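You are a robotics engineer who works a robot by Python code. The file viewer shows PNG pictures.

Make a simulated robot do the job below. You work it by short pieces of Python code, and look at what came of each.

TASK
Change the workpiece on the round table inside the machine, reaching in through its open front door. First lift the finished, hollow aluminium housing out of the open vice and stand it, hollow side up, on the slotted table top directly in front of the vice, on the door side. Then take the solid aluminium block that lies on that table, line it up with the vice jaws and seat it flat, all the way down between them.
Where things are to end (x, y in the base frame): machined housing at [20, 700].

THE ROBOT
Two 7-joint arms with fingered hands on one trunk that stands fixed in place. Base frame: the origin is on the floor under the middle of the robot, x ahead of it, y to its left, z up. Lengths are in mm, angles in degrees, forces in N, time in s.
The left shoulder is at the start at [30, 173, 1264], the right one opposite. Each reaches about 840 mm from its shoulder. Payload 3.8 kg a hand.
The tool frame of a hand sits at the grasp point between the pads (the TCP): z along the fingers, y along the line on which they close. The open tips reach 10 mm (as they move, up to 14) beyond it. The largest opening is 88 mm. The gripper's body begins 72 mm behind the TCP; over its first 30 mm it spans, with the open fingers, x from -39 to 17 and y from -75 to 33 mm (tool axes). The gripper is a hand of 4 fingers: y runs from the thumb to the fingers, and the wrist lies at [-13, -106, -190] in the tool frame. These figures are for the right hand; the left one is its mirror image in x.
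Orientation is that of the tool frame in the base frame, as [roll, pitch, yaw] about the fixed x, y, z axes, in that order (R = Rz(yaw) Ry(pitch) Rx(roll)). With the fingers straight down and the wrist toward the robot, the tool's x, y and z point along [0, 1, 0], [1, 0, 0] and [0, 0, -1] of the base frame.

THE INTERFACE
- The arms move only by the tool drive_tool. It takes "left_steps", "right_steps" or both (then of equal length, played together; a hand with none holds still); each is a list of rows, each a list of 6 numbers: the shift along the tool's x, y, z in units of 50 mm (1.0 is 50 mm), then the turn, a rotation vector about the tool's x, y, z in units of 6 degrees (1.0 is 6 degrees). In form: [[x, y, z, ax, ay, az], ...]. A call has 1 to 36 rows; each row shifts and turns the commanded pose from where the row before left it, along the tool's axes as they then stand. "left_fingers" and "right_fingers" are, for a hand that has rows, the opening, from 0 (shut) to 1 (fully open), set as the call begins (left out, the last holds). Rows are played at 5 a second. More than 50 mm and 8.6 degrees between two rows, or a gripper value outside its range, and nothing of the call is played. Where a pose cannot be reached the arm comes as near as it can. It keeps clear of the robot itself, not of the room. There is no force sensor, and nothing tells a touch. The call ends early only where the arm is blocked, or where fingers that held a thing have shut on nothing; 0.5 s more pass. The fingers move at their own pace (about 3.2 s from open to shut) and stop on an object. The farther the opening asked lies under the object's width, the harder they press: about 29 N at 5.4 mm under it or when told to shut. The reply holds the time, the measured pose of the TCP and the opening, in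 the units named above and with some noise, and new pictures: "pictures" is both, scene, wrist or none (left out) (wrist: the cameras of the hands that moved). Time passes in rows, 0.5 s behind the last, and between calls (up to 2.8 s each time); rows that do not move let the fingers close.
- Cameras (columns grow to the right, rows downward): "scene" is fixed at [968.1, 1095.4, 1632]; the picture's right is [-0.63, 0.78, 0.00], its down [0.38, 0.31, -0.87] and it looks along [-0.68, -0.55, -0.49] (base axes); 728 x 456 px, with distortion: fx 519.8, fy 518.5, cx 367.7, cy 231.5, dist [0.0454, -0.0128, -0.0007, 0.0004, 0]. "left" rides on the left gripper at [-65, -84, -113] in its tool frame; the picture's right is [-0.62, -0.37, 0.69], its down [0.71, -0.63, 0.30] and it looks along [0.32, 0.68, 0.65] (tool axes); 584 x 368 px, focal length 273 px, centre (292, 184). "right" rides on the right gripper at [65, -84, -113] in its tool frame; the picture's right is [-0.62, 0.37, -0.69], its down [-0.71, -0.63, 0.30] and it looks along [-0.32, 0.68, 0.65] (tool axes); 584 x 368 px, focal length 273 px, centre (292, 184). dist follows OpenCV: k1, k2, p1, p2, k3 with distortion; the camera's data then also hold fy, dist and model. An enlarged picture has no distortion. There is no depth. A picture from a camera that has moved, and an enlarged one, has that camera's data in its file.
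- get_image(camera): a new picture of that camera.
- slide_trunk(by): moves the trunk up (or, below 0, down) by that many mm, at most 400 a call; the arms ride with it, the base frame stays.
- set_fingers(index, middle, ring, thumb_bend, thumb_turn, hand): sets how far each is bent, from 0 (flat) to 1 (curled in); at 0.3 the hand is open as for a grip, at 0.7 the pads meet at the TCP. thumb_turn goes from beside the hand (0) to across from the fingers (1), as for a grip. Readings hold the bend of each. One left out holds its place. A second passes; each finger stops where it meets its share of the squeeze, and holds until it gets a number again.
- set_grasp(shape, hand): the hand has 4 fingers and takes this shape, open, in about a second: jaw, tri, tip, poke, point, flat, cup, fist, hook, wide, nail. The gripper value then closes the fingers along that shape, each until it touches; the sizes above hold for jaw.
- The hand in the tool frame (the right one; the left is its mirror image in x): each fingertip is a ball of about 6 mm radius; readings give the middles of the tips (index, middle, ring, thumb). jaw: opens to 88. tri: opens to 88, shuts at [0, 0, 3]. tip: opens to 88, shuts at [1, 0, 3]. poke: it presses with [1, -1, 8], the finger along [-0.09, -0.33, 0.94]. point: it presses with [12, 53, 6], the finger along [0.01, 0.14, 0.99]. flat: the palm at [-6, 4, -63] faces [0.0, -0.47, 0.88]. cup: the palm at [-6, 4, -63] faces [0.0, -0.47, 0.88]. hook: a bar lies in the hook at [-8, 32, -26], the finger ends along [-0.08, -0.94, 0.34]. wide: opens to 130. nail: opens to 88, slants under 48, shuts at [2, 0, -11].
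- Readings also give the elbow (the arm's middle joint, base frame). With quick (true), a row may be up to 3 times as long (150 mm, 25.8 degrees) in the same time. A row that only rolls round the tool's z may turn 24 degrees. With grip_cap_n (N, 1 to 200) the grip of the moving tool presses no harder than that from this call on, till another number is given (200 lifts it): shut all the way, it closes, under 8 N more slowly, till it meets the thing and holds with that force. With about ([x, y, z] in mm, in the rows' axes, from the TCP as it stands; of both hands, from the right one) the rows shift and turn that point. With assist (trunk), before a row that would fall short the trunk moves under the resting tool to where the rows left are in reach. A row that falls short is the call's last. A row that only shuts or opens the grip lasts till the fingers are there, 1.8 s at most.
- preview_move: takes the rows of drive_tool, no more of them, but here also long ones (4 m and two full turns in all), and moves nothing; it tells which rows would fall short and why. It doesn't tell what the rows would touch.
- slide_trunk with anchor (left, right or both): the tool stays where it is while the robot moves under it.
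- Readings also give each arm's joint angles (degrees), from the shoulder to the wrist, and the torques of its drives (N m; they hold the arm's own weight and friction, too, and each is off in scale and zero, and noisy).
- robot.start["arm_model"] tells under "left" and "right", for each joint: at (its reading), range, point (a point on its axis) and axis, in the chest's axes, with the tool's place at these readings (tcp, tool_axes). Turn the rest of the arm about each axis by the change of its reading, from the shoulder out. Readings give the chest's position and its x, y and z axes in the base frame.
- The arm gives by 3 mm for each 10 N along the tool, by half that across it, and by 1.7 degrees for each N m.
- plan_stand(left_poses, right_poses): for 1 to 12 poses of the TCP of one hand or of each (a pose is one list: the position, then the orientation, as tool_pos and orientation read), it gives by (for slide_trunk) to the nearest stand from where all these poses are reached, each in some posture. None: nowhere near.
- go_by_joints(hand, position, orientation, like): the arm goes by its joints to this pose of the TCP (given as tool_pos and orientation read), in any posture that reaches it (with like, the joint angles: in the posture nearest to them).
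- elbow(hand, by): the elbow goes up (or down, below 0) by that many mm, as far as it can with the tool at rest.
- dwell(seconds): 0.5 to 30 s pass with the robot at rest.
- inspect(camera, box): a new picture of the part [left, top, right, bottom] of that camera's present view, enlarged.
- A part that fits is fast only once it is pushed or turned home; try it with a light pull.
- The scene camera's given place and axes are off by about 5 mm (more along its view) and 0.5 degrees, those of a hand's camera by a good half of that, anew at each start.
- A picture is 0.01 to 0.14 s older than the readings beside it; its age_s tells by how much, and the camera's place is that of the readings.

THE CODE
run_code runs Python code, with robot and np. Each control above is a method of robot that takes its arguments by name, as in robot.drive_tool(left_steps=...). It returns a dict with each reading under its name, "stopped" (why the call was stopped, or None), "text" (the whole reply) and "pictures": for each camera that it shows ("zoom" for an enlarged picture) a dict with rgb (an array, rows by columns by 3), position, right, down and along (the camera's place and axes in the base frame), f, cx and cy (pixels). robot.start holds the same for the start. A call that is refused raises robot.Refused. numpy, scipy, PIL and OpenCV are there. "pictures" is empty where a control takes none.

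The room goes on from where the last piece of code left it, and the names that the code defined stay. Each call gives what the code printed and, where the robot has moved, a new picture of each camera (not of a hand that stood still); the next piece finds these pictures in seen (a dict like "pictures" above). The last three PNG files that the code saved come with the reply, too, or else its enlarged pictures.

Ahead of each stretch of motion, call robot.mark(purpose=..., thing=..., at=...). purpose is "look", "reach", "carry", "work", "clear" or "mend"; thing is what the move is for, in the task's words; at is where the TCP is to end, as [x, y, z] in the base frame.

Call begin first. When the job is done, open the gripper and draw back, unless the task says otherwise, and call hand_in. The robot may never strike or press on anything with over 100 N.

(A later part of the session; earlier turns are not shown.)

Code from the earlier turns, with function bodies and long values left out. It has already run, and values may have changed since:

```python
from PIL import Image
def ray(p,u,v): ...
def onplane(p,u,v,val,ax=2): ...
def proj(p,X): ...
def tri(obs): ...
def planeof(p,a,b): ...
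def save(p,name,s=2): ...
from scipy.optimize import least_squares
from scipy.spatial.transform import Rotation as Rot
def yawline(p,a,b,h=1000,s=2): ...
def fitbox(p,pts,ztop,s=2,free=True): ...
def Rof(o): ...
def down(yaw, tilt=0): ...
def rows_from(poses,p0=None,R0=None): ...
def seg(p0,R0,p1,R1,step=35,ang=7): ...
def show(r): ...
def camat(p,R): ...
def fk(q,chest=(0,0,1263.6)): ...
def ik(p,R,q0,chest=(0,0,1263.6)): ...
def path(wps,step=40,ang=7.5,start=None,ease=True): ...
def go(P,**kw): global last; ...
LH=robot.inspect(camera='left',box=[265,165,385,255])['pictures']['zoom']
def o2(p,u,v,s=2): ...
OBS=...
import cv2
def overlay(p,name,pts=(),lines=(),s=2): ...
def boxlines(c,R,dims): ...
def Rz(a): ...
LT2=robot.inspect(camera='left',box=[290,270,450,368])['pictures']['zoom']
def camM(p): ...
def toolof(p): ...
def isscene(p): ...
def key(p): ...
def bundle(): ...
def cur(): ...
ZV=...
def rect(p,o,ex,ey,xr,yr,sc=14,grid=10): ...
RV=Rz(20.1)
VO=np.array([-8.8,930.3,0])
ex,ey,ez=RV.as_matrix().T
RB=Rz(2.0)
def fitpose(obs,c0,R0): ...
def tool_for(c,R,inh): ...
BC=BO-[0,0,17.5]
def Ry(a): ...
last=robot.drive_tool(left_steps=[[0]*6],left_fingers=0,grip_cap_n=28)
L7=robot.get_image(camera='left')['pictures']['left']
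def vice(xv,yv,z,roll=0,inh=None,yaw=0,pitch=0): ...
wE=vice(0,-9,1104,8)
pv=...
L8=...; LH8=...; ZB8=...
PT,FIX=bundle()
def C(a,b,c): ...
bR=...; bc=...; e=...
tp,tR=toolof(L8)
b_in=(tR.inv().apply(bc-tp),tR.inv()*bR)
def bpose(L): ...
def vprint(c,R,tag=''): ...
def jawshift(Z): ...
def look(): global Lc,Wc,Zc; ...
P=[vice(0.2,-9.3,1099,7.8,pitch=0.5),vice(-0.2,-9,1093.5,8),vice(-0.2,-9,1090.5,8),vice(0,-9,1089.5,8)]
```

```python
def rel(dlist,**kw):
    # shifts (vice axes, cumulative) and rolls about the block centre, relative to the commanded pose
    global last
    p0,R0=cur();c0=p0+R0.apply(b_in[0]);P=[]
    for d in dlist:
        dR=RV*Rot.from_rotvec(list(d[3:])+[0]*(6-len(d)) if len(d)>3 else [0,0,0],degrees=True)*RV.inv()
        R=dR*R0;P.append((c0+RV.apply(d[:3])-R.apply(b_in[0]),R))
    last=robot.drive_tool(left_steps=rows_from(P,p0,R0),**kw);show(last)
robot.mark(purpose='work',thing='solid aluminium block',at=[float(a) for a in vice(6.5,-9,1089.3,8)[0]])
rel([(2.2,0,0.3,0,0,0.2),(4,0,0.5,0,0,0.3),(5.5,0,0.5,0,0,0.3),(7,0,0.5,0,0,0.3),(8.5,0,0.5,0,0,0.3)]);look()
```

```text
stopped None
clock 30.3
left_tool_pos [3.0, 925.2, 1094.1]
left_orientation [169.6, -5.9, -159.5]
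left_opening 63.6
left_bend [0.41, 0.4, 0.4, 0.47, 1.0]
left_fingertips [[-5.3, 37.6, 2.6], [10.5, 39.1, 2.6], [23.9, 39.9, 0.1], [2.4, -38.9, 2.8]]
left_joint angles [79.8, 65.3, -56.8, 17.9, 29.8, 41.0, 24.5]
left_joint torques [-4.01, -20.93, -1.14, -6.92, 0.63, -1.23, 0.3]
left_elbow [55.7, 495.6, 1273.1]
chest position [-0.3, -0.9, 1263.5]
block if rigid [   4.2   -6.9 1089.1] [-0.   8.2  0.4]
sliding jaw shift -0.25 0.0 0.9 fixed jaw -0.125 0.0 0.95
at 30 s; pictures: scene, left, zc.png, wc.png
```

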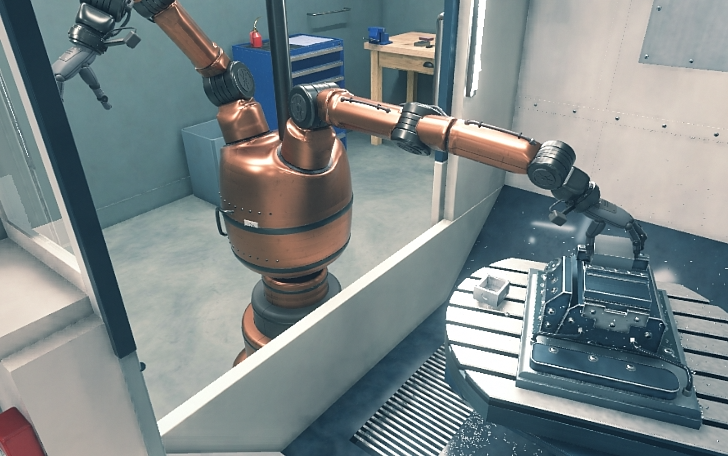

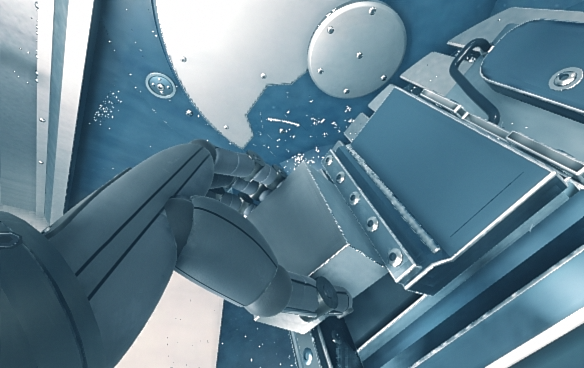

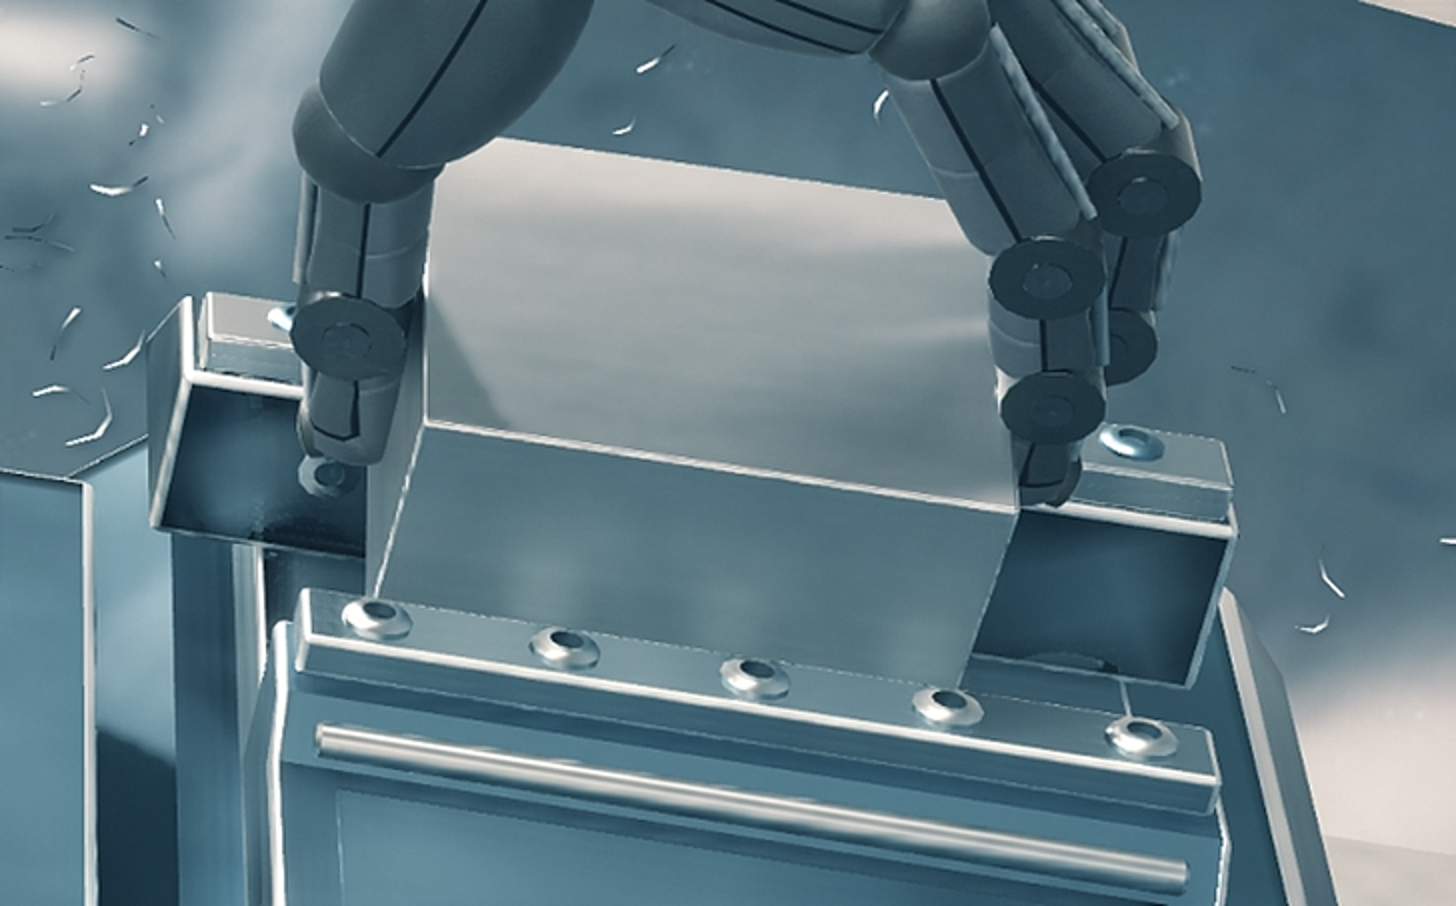

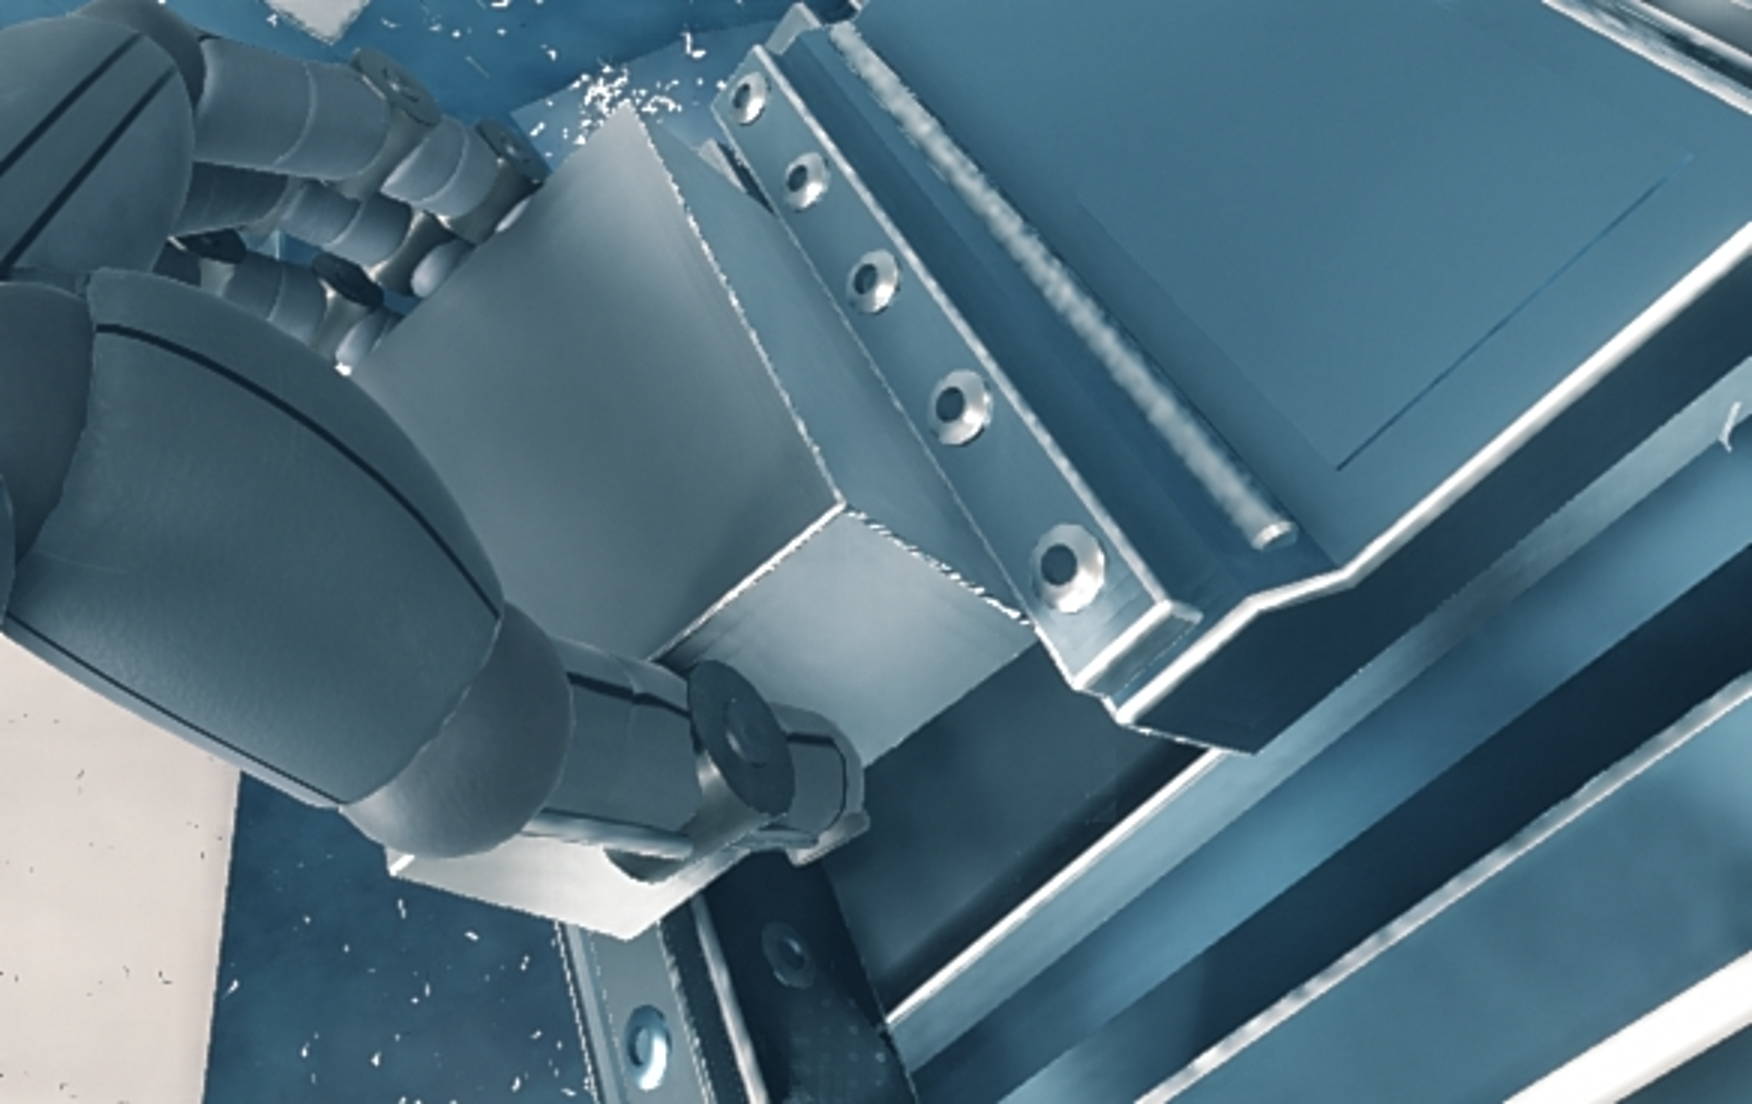

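```python
def wristfix(W,obs):
    # hand-camera pose from vice features (small correction)
    q0=FIX(W)
    def mk(x):
        q=dict(q0);R=Rot.from_rotvec(x[3:],degrees=True)
        q.update(position=q0['position']+x[:3],right=R.apply(q0['right']),down=R.apply(q0['down']),along=R.apply(q0['along']));return q
    def f(x):
        q=mk(x);return np.concatenate([x[:3]/1.0,x[3:]/0.1]+[(proj(q,PT[k])-o2(W,u,v,3)[1:])/0.5 for k,(u,v) in obs.items()])
    r=least_squares(f,np.zeros(6));print('wrist corr',np.round(r.x,2).tolist(),np.abs(r.fun[6:]).max());return mk(r.x)
def fitblock(Wq,wobs,Z,zobs,c0,R0):
    Zq=FIX(Z)
    qs=[(Wq,np.array(o2(Wq,u,v,3)[1:]),np.array(C(*k))) for k,(u,v) in wobs.items()]+[(Zq,np.array(o2(Zq,u,v,2)[1:]),np.array(C(*k))) for k,(u,v) in zobs.items()]
    def f(x):
        R=Rot.from_rotvec(x[3:],degrees=True)*R0
        return np.concatenate([(proj(q,x[:3]+R.apply(m))-uv)*((x[:3]-q['position'])@q['along'])/q['f'] for q,uv,m in qs])
    r=least_squares(f,np.r_[c0,0,0,0]);print('res',r.fun);return r.x[:3],Rot.from_rotvec(r.x[3:],degrees=True)*R0
Wq=wristfix(Wc,dict(nb1=(1058,567),nb2=(950,403),nb3=(866,279),nb4=(798,177),nb5=(742,94),fb1=(641,1044),fbolt=(789,953)))
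bc,bR=fitblock(Wq,{(1,-1,1):(843,507),(1,1,1):(628,100),(1,-1,-1):(1035,627),(-1,-1,1):(392,873),(-1,-1,-1):(628,939)},Zc,{(1,-1,1):(427,423),(1,1,1):(1018,511)},bc,bR)
vprint(bc,bR)
for k in [(1,-1,-1),(1,1,-1),(-1,-1,-1),(-1,1,-1)]: print(k,RV.inv().apply(bc+bR.apply(np.array(k)*[30,35,17.5])-VO))
for y in (-40,25): print('near bar edge in block frame',bR.inv().apply(VO+RV.apply([29.9,y,1072.6])-bc),'far',bR.inv().apply(VO+RV.apply([-29.3,y,1074.8])-bc))
def force(q,dt):
    J=np.array([(fk(np.array(q)+np.eye(7)[i]*0.01)[0]-fk(q)[0])/np.radians(0.01)/1000 for i in range(7)])
    w=np.array([1,1,1,1,4,4,4.]);F=np.linalg.lstsq(J*w[:,None],np.array(dt)*w,rcond=None)[0];return RV.inv().apply(F),J@F-dt
TQ0=np.array([-0.74,-21.72,-3.41,-5.41,-0.19,-1.0,0.08])
print(force(last['left_joint angles'],np.array(last['left_joint torques'])-TQ0))
WR=robot.inspect(camera='left',box=[380,60,584,230])['pictures']['zoom']; save(WR,'wr.png',3)
Image.fromarray(rect(LH,VO+ey*-55,ex,ez,(10,130),(1010,1080),12)).save('r1.png')
```

```text
wrist corr [0.15, -1.64, 1.24, -0.12, 0.05, 0.06] 1.7035283062607505
res [-0.1 -0.1 -0.2  0.3  0.5  0.2  0.1  0.1 -0.3 -0.3 -0.3 -0.1  0.3  0.1]
 [   2.5   -9.2 1091.2] [ 0.  11.4  0.2]
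(1, -1, -1) [  28.5  -44.1 1068.1]
(1, 1, -1) [  28.3   25.9 1068.1]
(-1, -1, -1) [ -30.3  -44.3 1079.9]
(-1, 1, -1) [ -30.5   25.7 1080. ]
near bar edge in block frame [ 30.5 -30.9 -12.8] far [-28.  -30.7 -22.3]
near bar edge in block frame [ 30.7  34.1 -12.8] far [-27.8  34.3 -22.3]
(array([ 4.9, -0.5, -1.5]), array([-0.4,  0.2, -1. ,  0.1, -0. , -0. , -0.1]))
at 30 s; pictures: wr.png, r1.png
```

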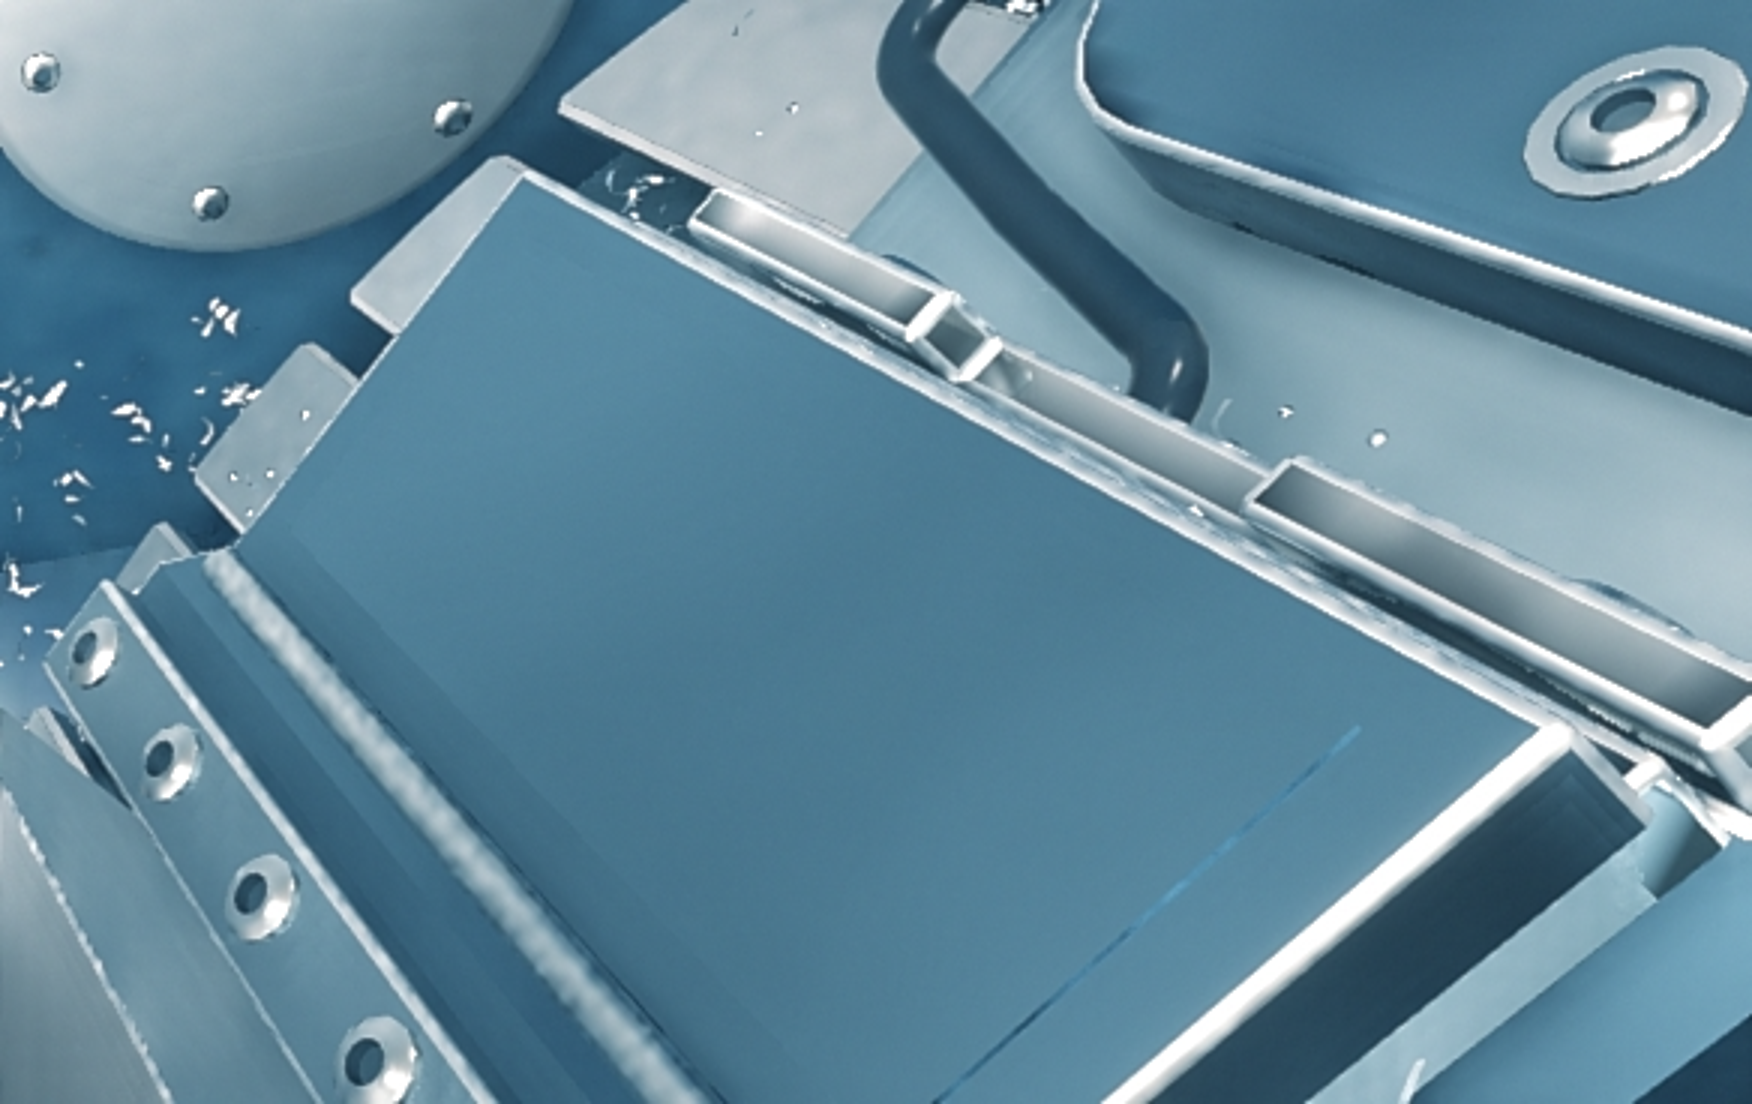

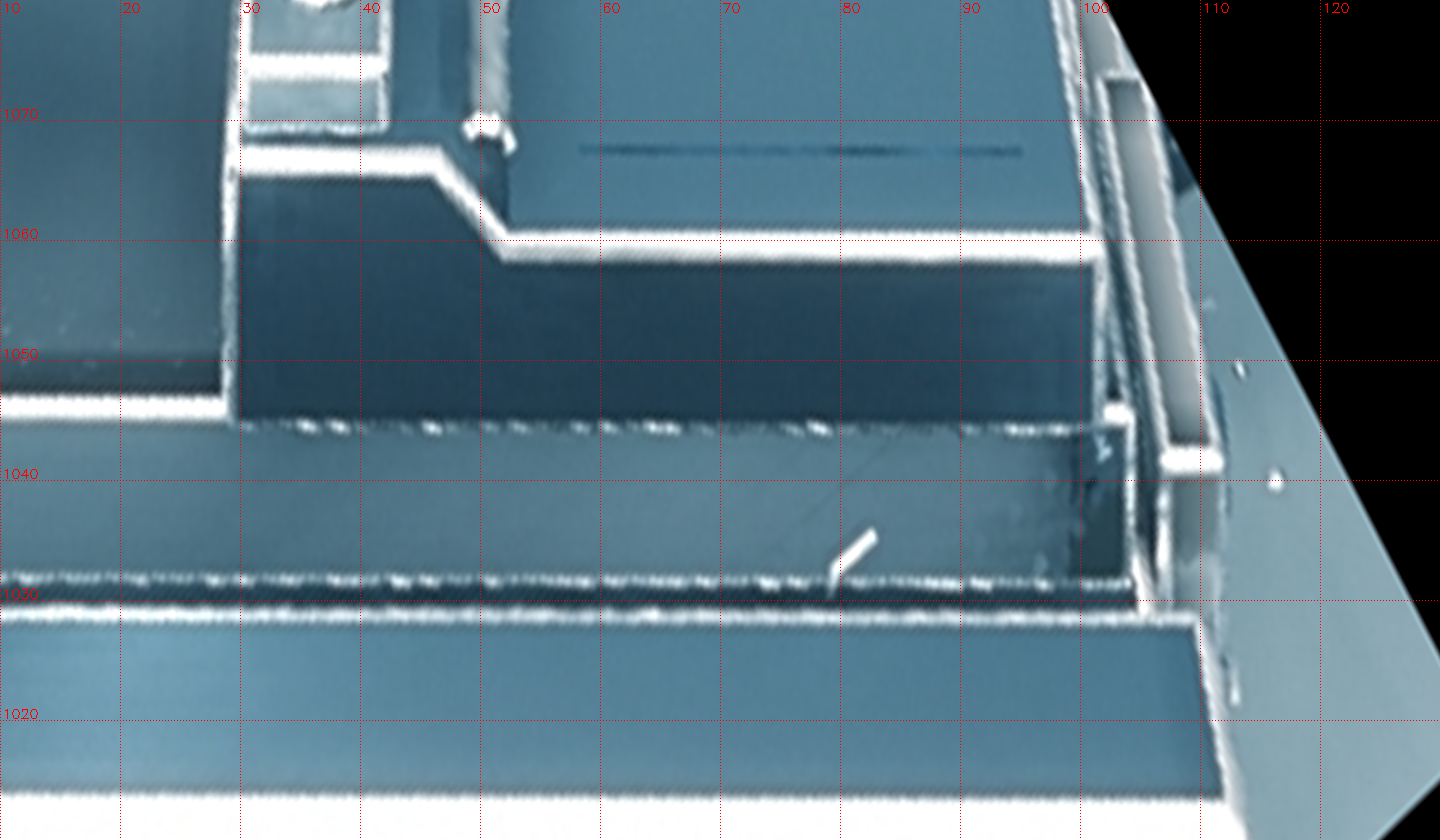

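```python
rel([(0.5,-1,-2.5,0.5,0.3,0),(1.8,-2,-4.5,1,0.6,0),(3.4,-2.5,-5,1.2,0.8,0),(5,-3,-5,1.2,0.8,0)]);look()
print(force(last['left_joint angles'],np.array(last['left_joint torques'])-TQ0))
```

```text
stopped None
clock 31.3
left_tool_pos [5.0, 922.9, 1091.5]
left_orientation [168.1, -6.8, -159.2]
left_opening 63.7
left_bend [0.41, 0.4, 0.4, 0.47, 1.0]
left_fingertips [[-5.3, 37.6, 2.6], [10.5, 39.1, 2.6], [23.2, 40.1, -0.2], [2.2, -39.3, 1.8]]
left_joint angles [75.2, 63.5, -57.9, 26.9, 28.8, 35.5, 23.7]
left_joint torques [-8.63, -18.1, 0.16, -8.01, 1.47, -1.06, 0.42]
left_elbow [77.3, 492.6, 1283.6]
chest position [-1.5, 0.5, 1263.1]
block if rigid [   4.6   -9.8 1086.7] [1.5 9.1 0.8]
sliding jaw shift -0.25 0.0 0.9 fixed jaw -0.25 0.0 0.96
(array([10.2, -2.2, -5. ]), array([-0.1,  0. ,  0. ,  0.1, -0. , -0. , -0.1]))
at 31 s; pictures: scene, zc.png, wc.png
```

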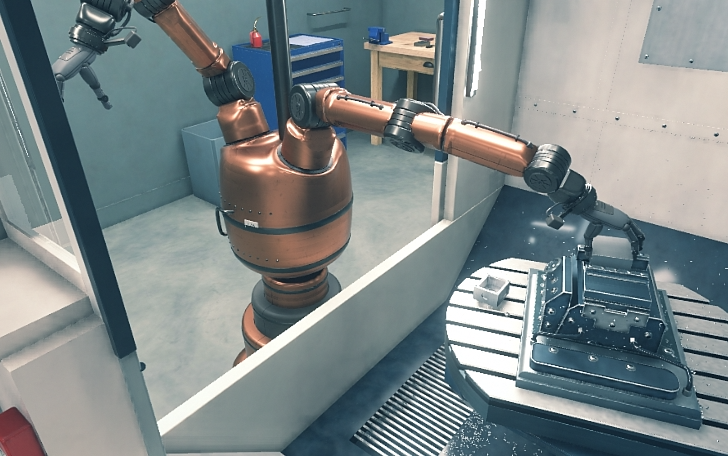

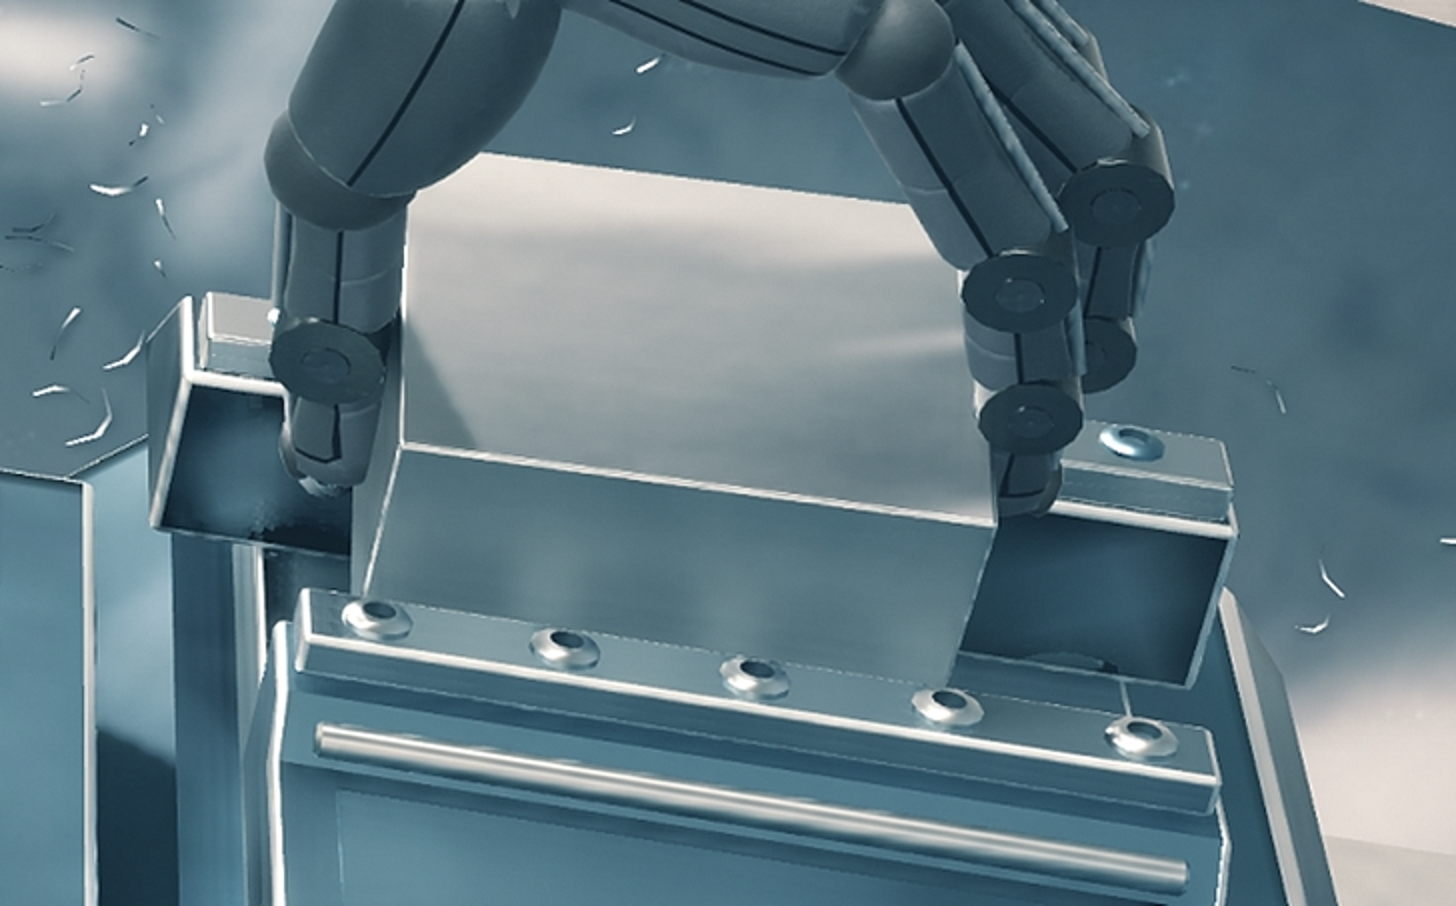

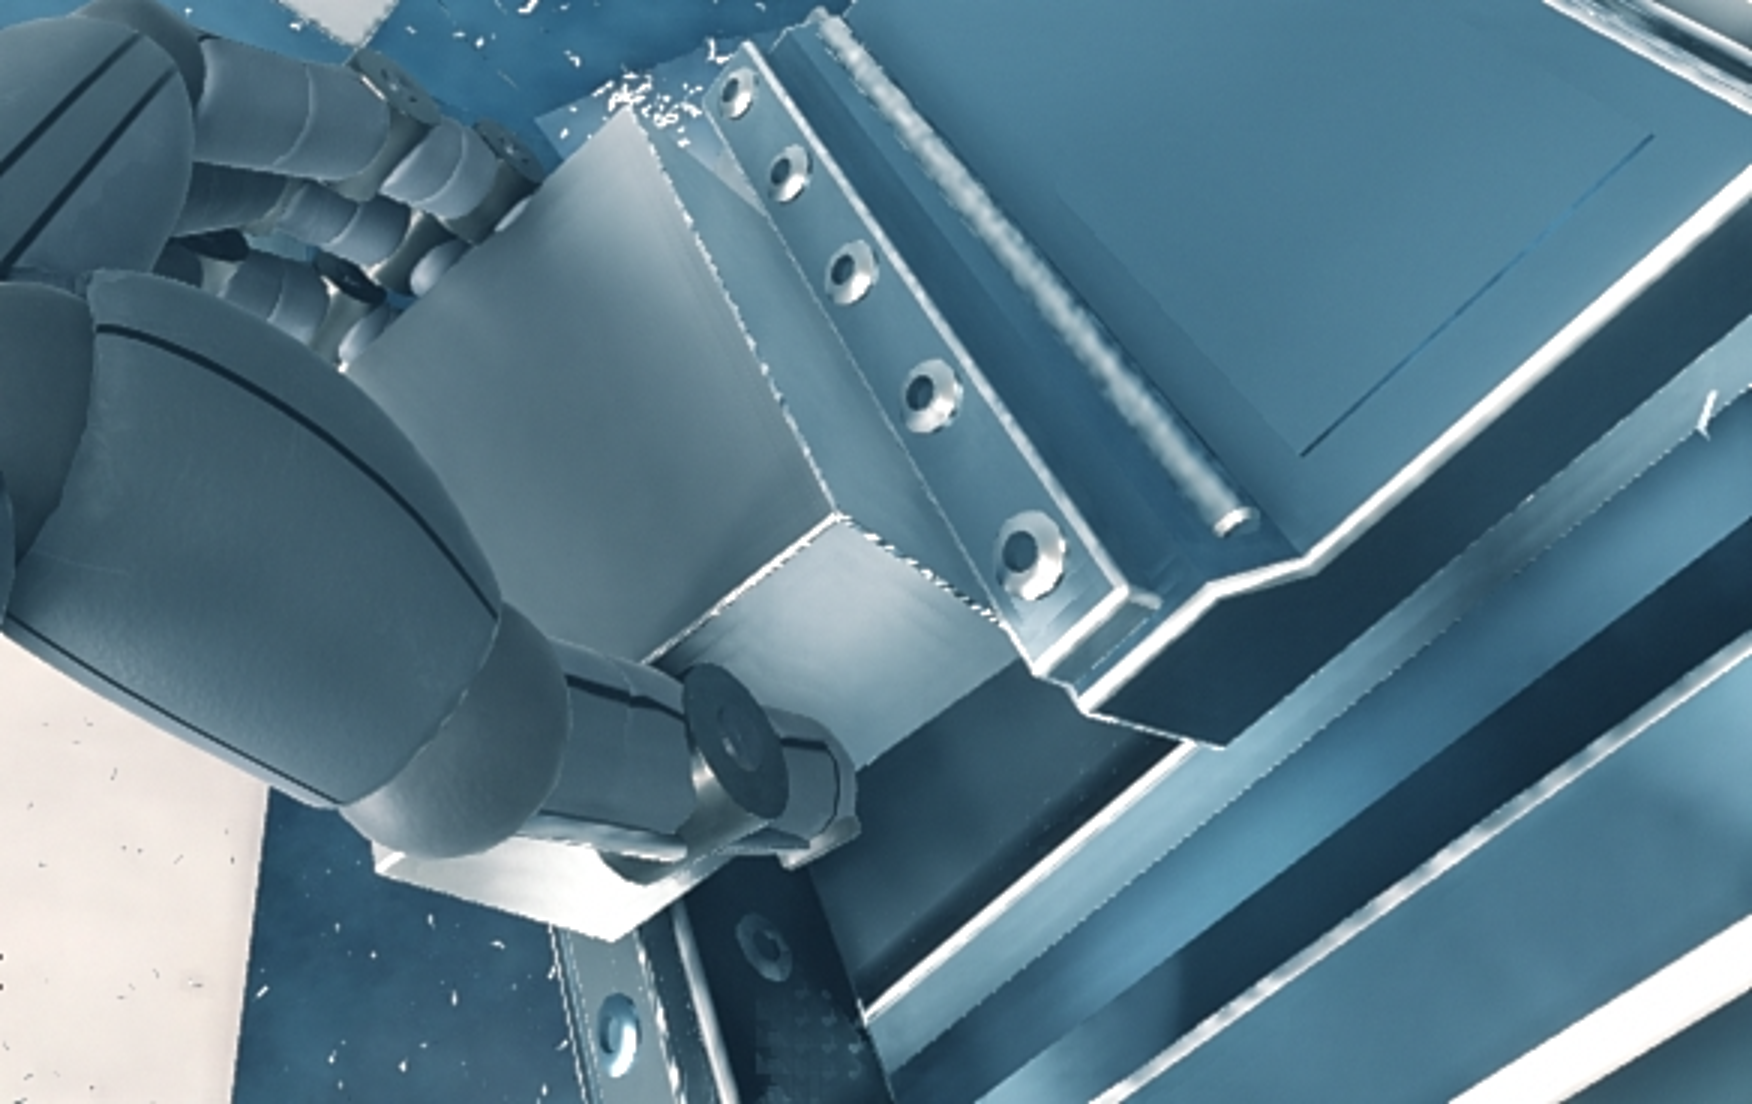

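```python
rel([(2,-0.3,-0.5,0,0,0),(4,-0.7,-1,0,0,0),(5.6,-1,-1.2,0,0,0),(7,-1.2,-1.3,0,0,0)]);look()
print(force(last['left_joint angles'],np.array(last['left_joint torques'])-TQ0))
```

```text
stopped None
clock 32.3
left_tool_pos [6.4, 924.2, 1092.8]
left_orientation [168.1, -7.0, -159.2]
left_opening 62.3
left_bend [0.4, 0.4, 0.39, 0.48, 1.0]
left_fingertips [[-4.0, 38.8, 4.9], [10.5, 39.1, 2.6], [24.4, 39.5, -0.2], [5.3, -37.7, 1.8]]
left_joint angles [75.9, 64.4, -58.6, 24.1, 28.3, 37.2, 25.2]
left_joint torques [-12.15, -16.52, 2.21, -9.29, 2.45, -1.3, 0.63]
left_elbow [74.7, 496.1, 1280.0]
chest position [-2.0, -0.5, 1264.7]
block if rigid [   7.5  -11.  1087.7] [1.5 9.4 0.7]
sliding jaw shift -0.125 0.0 0.89 fixed jaw -0.25 0.0 0.97
(array([15.4, -2.6, -7.7]), array([-0.4,  0.3, -0.5, -0.1, -0.1, -0. , -0.1]))
at 32 s; pictures: scene, left, zc.png, wc.png
```

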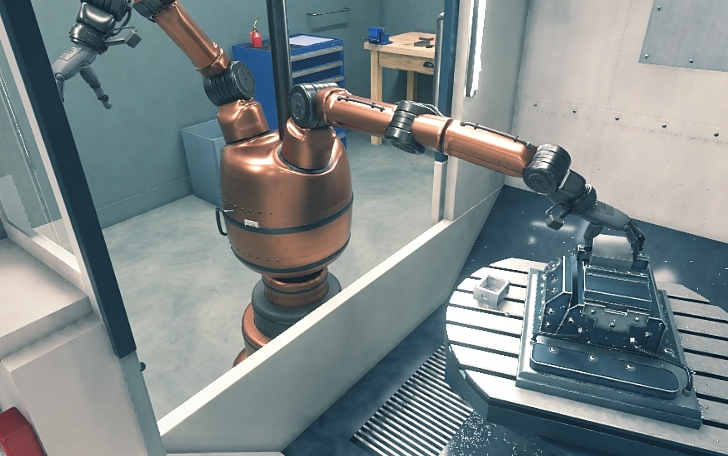

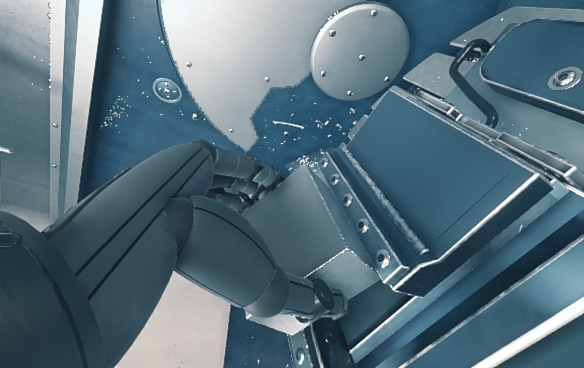

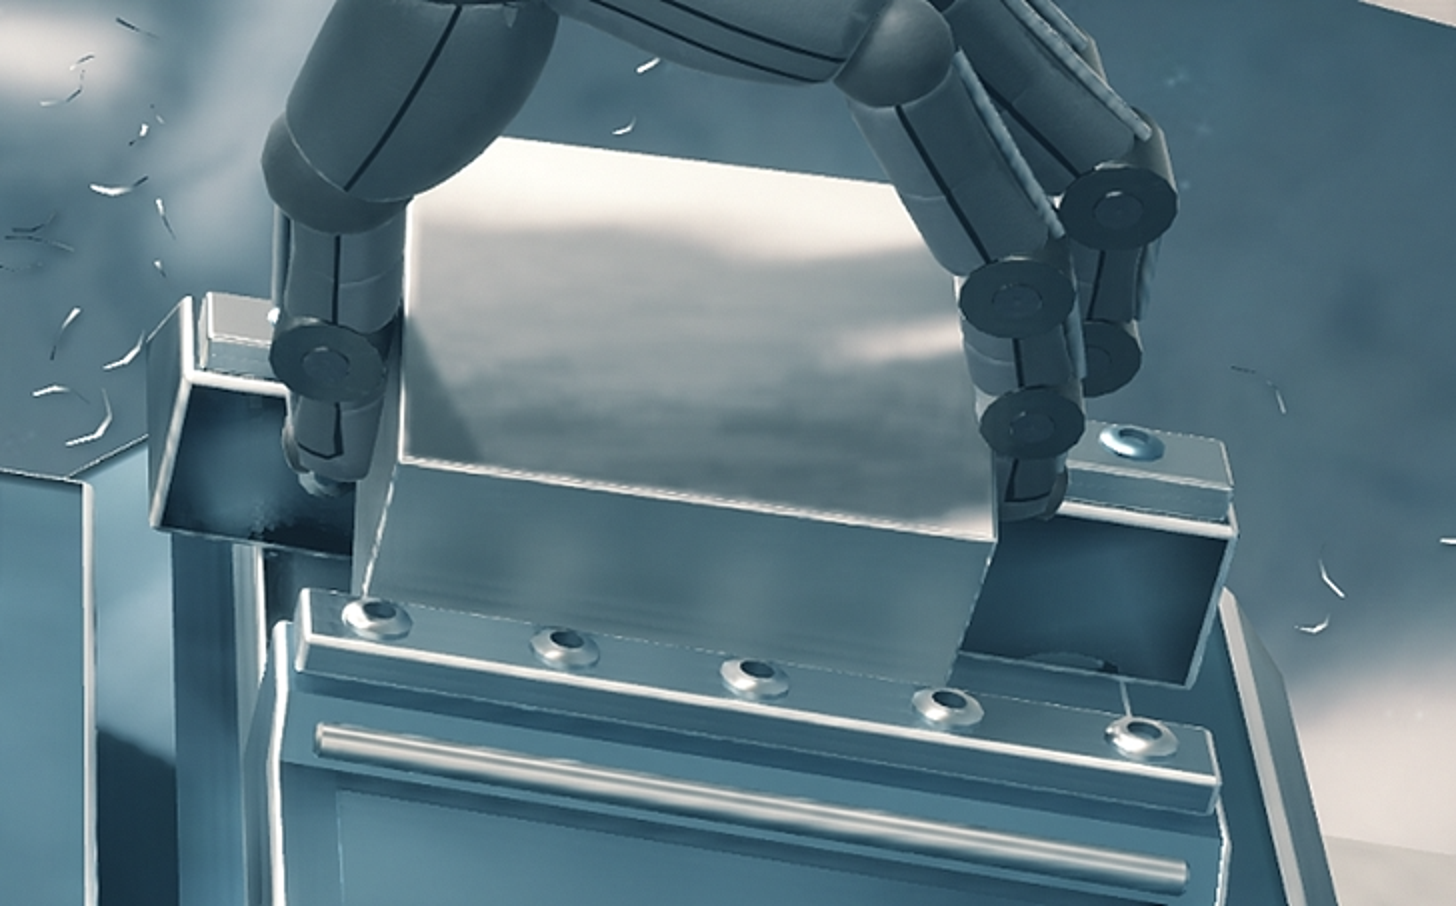

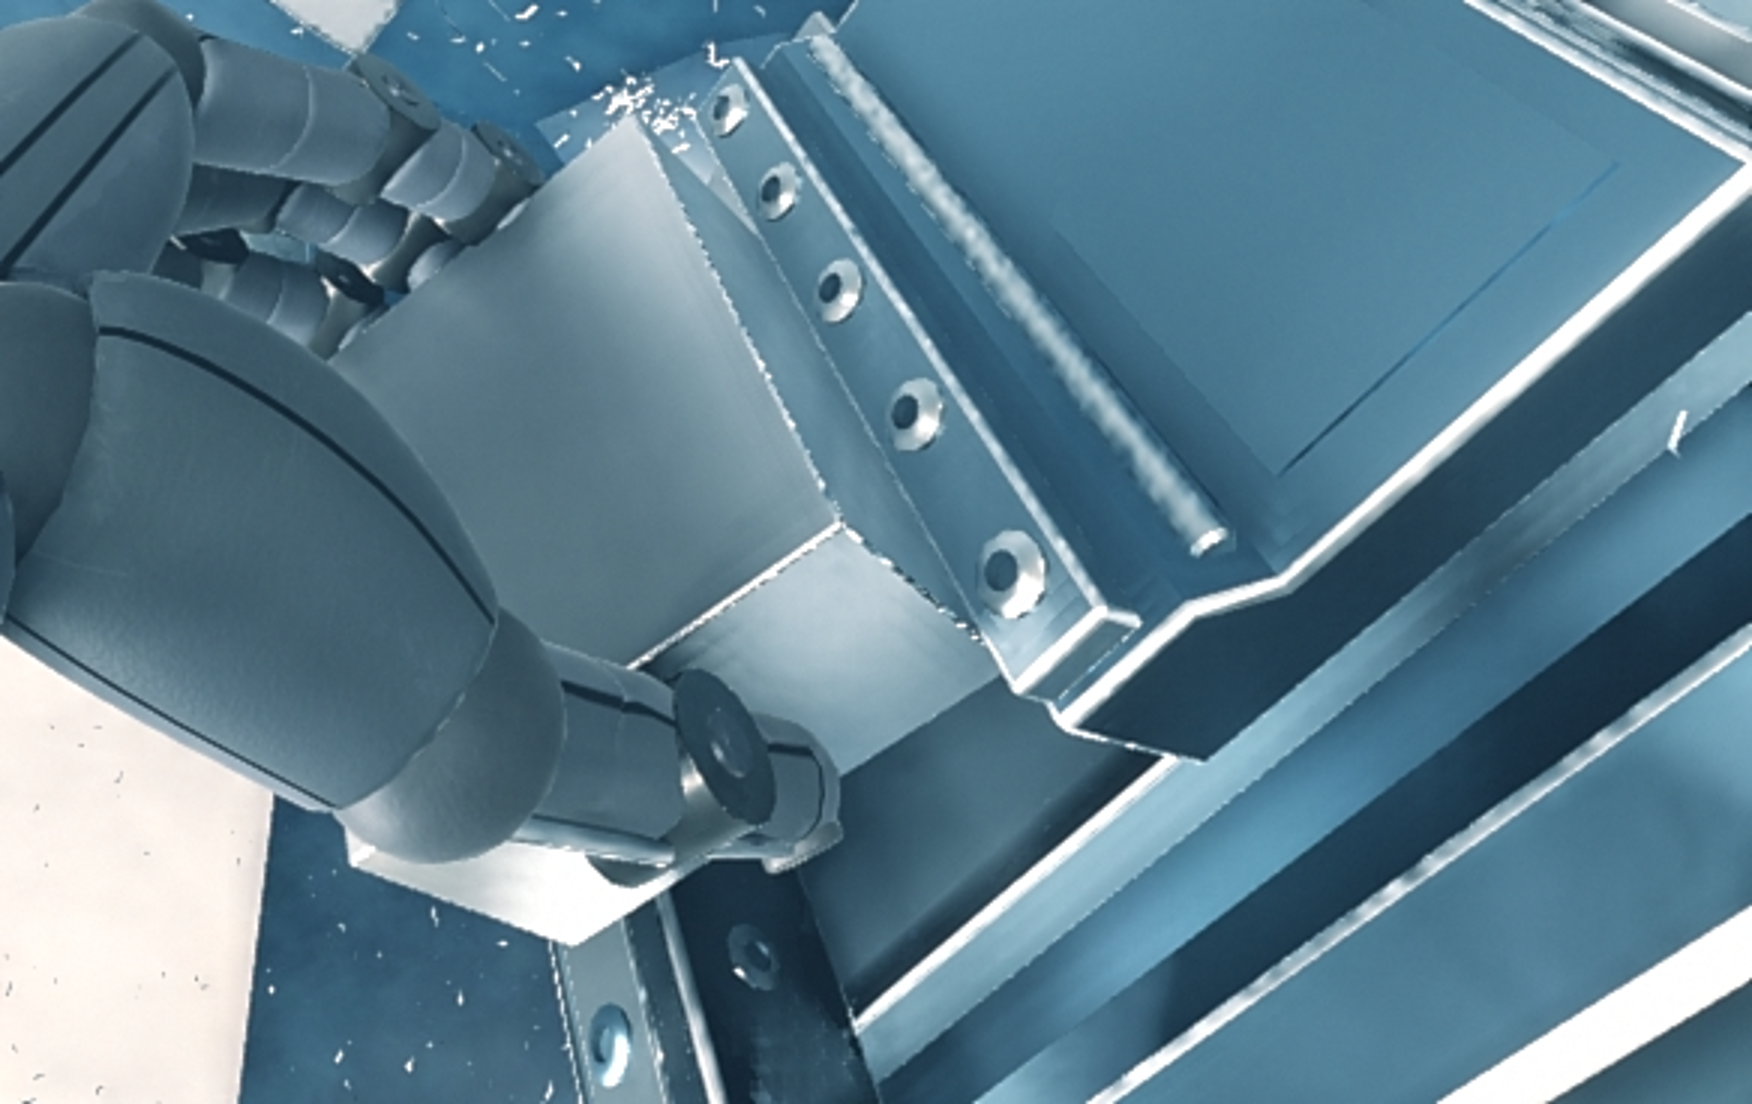

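```python
Wq=wristfix(Wc,dict(nb1=(1001,572),nb2=(905,410),nb3=(830,287),nb4=(770,187),nb5=(720,105),fb1=(603,1044),fbolt=(752,957)))
bc,bR=fitblock(Wq,{(1,-1,1):(840,524),(1,1,1):(633,114),(-1,-1,1):(352,862),(-1,-1,-1):(575,945)},Zc,{(1,-1,1):(400,459),(1,1,1):(996,540)},bc,bR)
vprint(bc,bR)
for k in [(1,-1,-1),(1,1,-1),(-1,-1,-1),(-1,1,-1)]: print(k,RV.inv().apply(bc+bR.apply(np.array(k)*[30,35,17.5])-VO))
for y in (-40,20): print('near bar edge in block frame',bR.inv().apply(VO+RV.apply([29.9,y,1072.6])-bc),'far',bR.inv().apply(VO+RV.apply([-29.3,y,1074.8])-bc))
tp,tR=toolof(Lc)
for t in last['left_fingertips']: print(bR.inv().apply(tp+tR.apply(t)-bc))
```

```text
wrist corr [-0.08, 0.44, 0.76, -0.04, -0.03, 0.07] 1.9372200968618358
res [-0.2 -0.2 -0.1 -0.2  0.1  0.4 -0.2 -0.1 -0.1  0.1  0.1  0.3]
 [   4.3  -11.  1090.9] [ 1.2 17.6 -0. ]
(1, -1, -1) [  27.4  -45.6 1064.5]
(1, 1, -1) [  27.9   24.4 1065.9]
(-1, -1, -1) [ -29.8  -45.6 1082.6]
(-1, 1, -1) [ -29.3   24.4 1084. ]
near bar edge in block frame [ 29.9 -29.2  -9.1] far [-27.2 -29.6 -24.9]
near bar edge in block frame [ 29.9  30.8 -10.4] far [-27.2  30.4 -26.2]
[10.6 37.5  6.1]
[-4.1 37.1  5.8]
[-18.3  36.8   6. ]
[  4.6 -38.4  -6.3]
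at 32 s; pictures: none, as the robot has not moved
```

```python
robot.mark(purpose='carry',thing='solid aluminium block',at=[float(a) for a in vice(0,-9,1092,0)[0]])
rel([(-4,0.5,1.5,0,0,0),(-9,1.2,4,-0.3,-1,0),(-13.5,1.8,6,-0.6,-3.5,0),(-16,2,7,-0.8,-6,0)]);look()
print(force(last['left_joint angles'],np.array(last['left_joint torques'])-TQ0))
```

```text
stopped None
clock 33.6
left_tool_pos [-1.0, 921.1, 1093.9]
left_orientation [169.1, -1.2, -159.9]
left_opening 61.3
left_bend [0.4, 0.41, 0.41, 0.49, 0.96]
left_fingertips [[-4.6, 38.6, 3.2], [10.1, 37.6, 2.3], [24.0, 37.8, 1.3], [-4.6, -39.4, 3.1]]
left_joint angles [75.3, 58.9, -51.0, 35.1, 32.6, 30.1, 16.3]
left_joint torques [-4.7, -22.82, -1.82, -7.91, 0.94, -1.7, 0.49]
left_elbow [78.2, 493.2, 1302.7]
chest position [-0.1, 0.6, 1263.3]
block if rigid [  -0.5  -10.2 1088. ] [0.3 3.5 0.1]
sliding jaw shift -0.125 0.0 0.93 fixed jaw -0.25 0.0 0.96
(array([6.9, 1.6, 0.5]), array([-0.7,  0.3,  0.1, -0.3, -0.3, -0. , -0.2]))
at 34 s; pictures: scene, left, zc.png, wc.png
```

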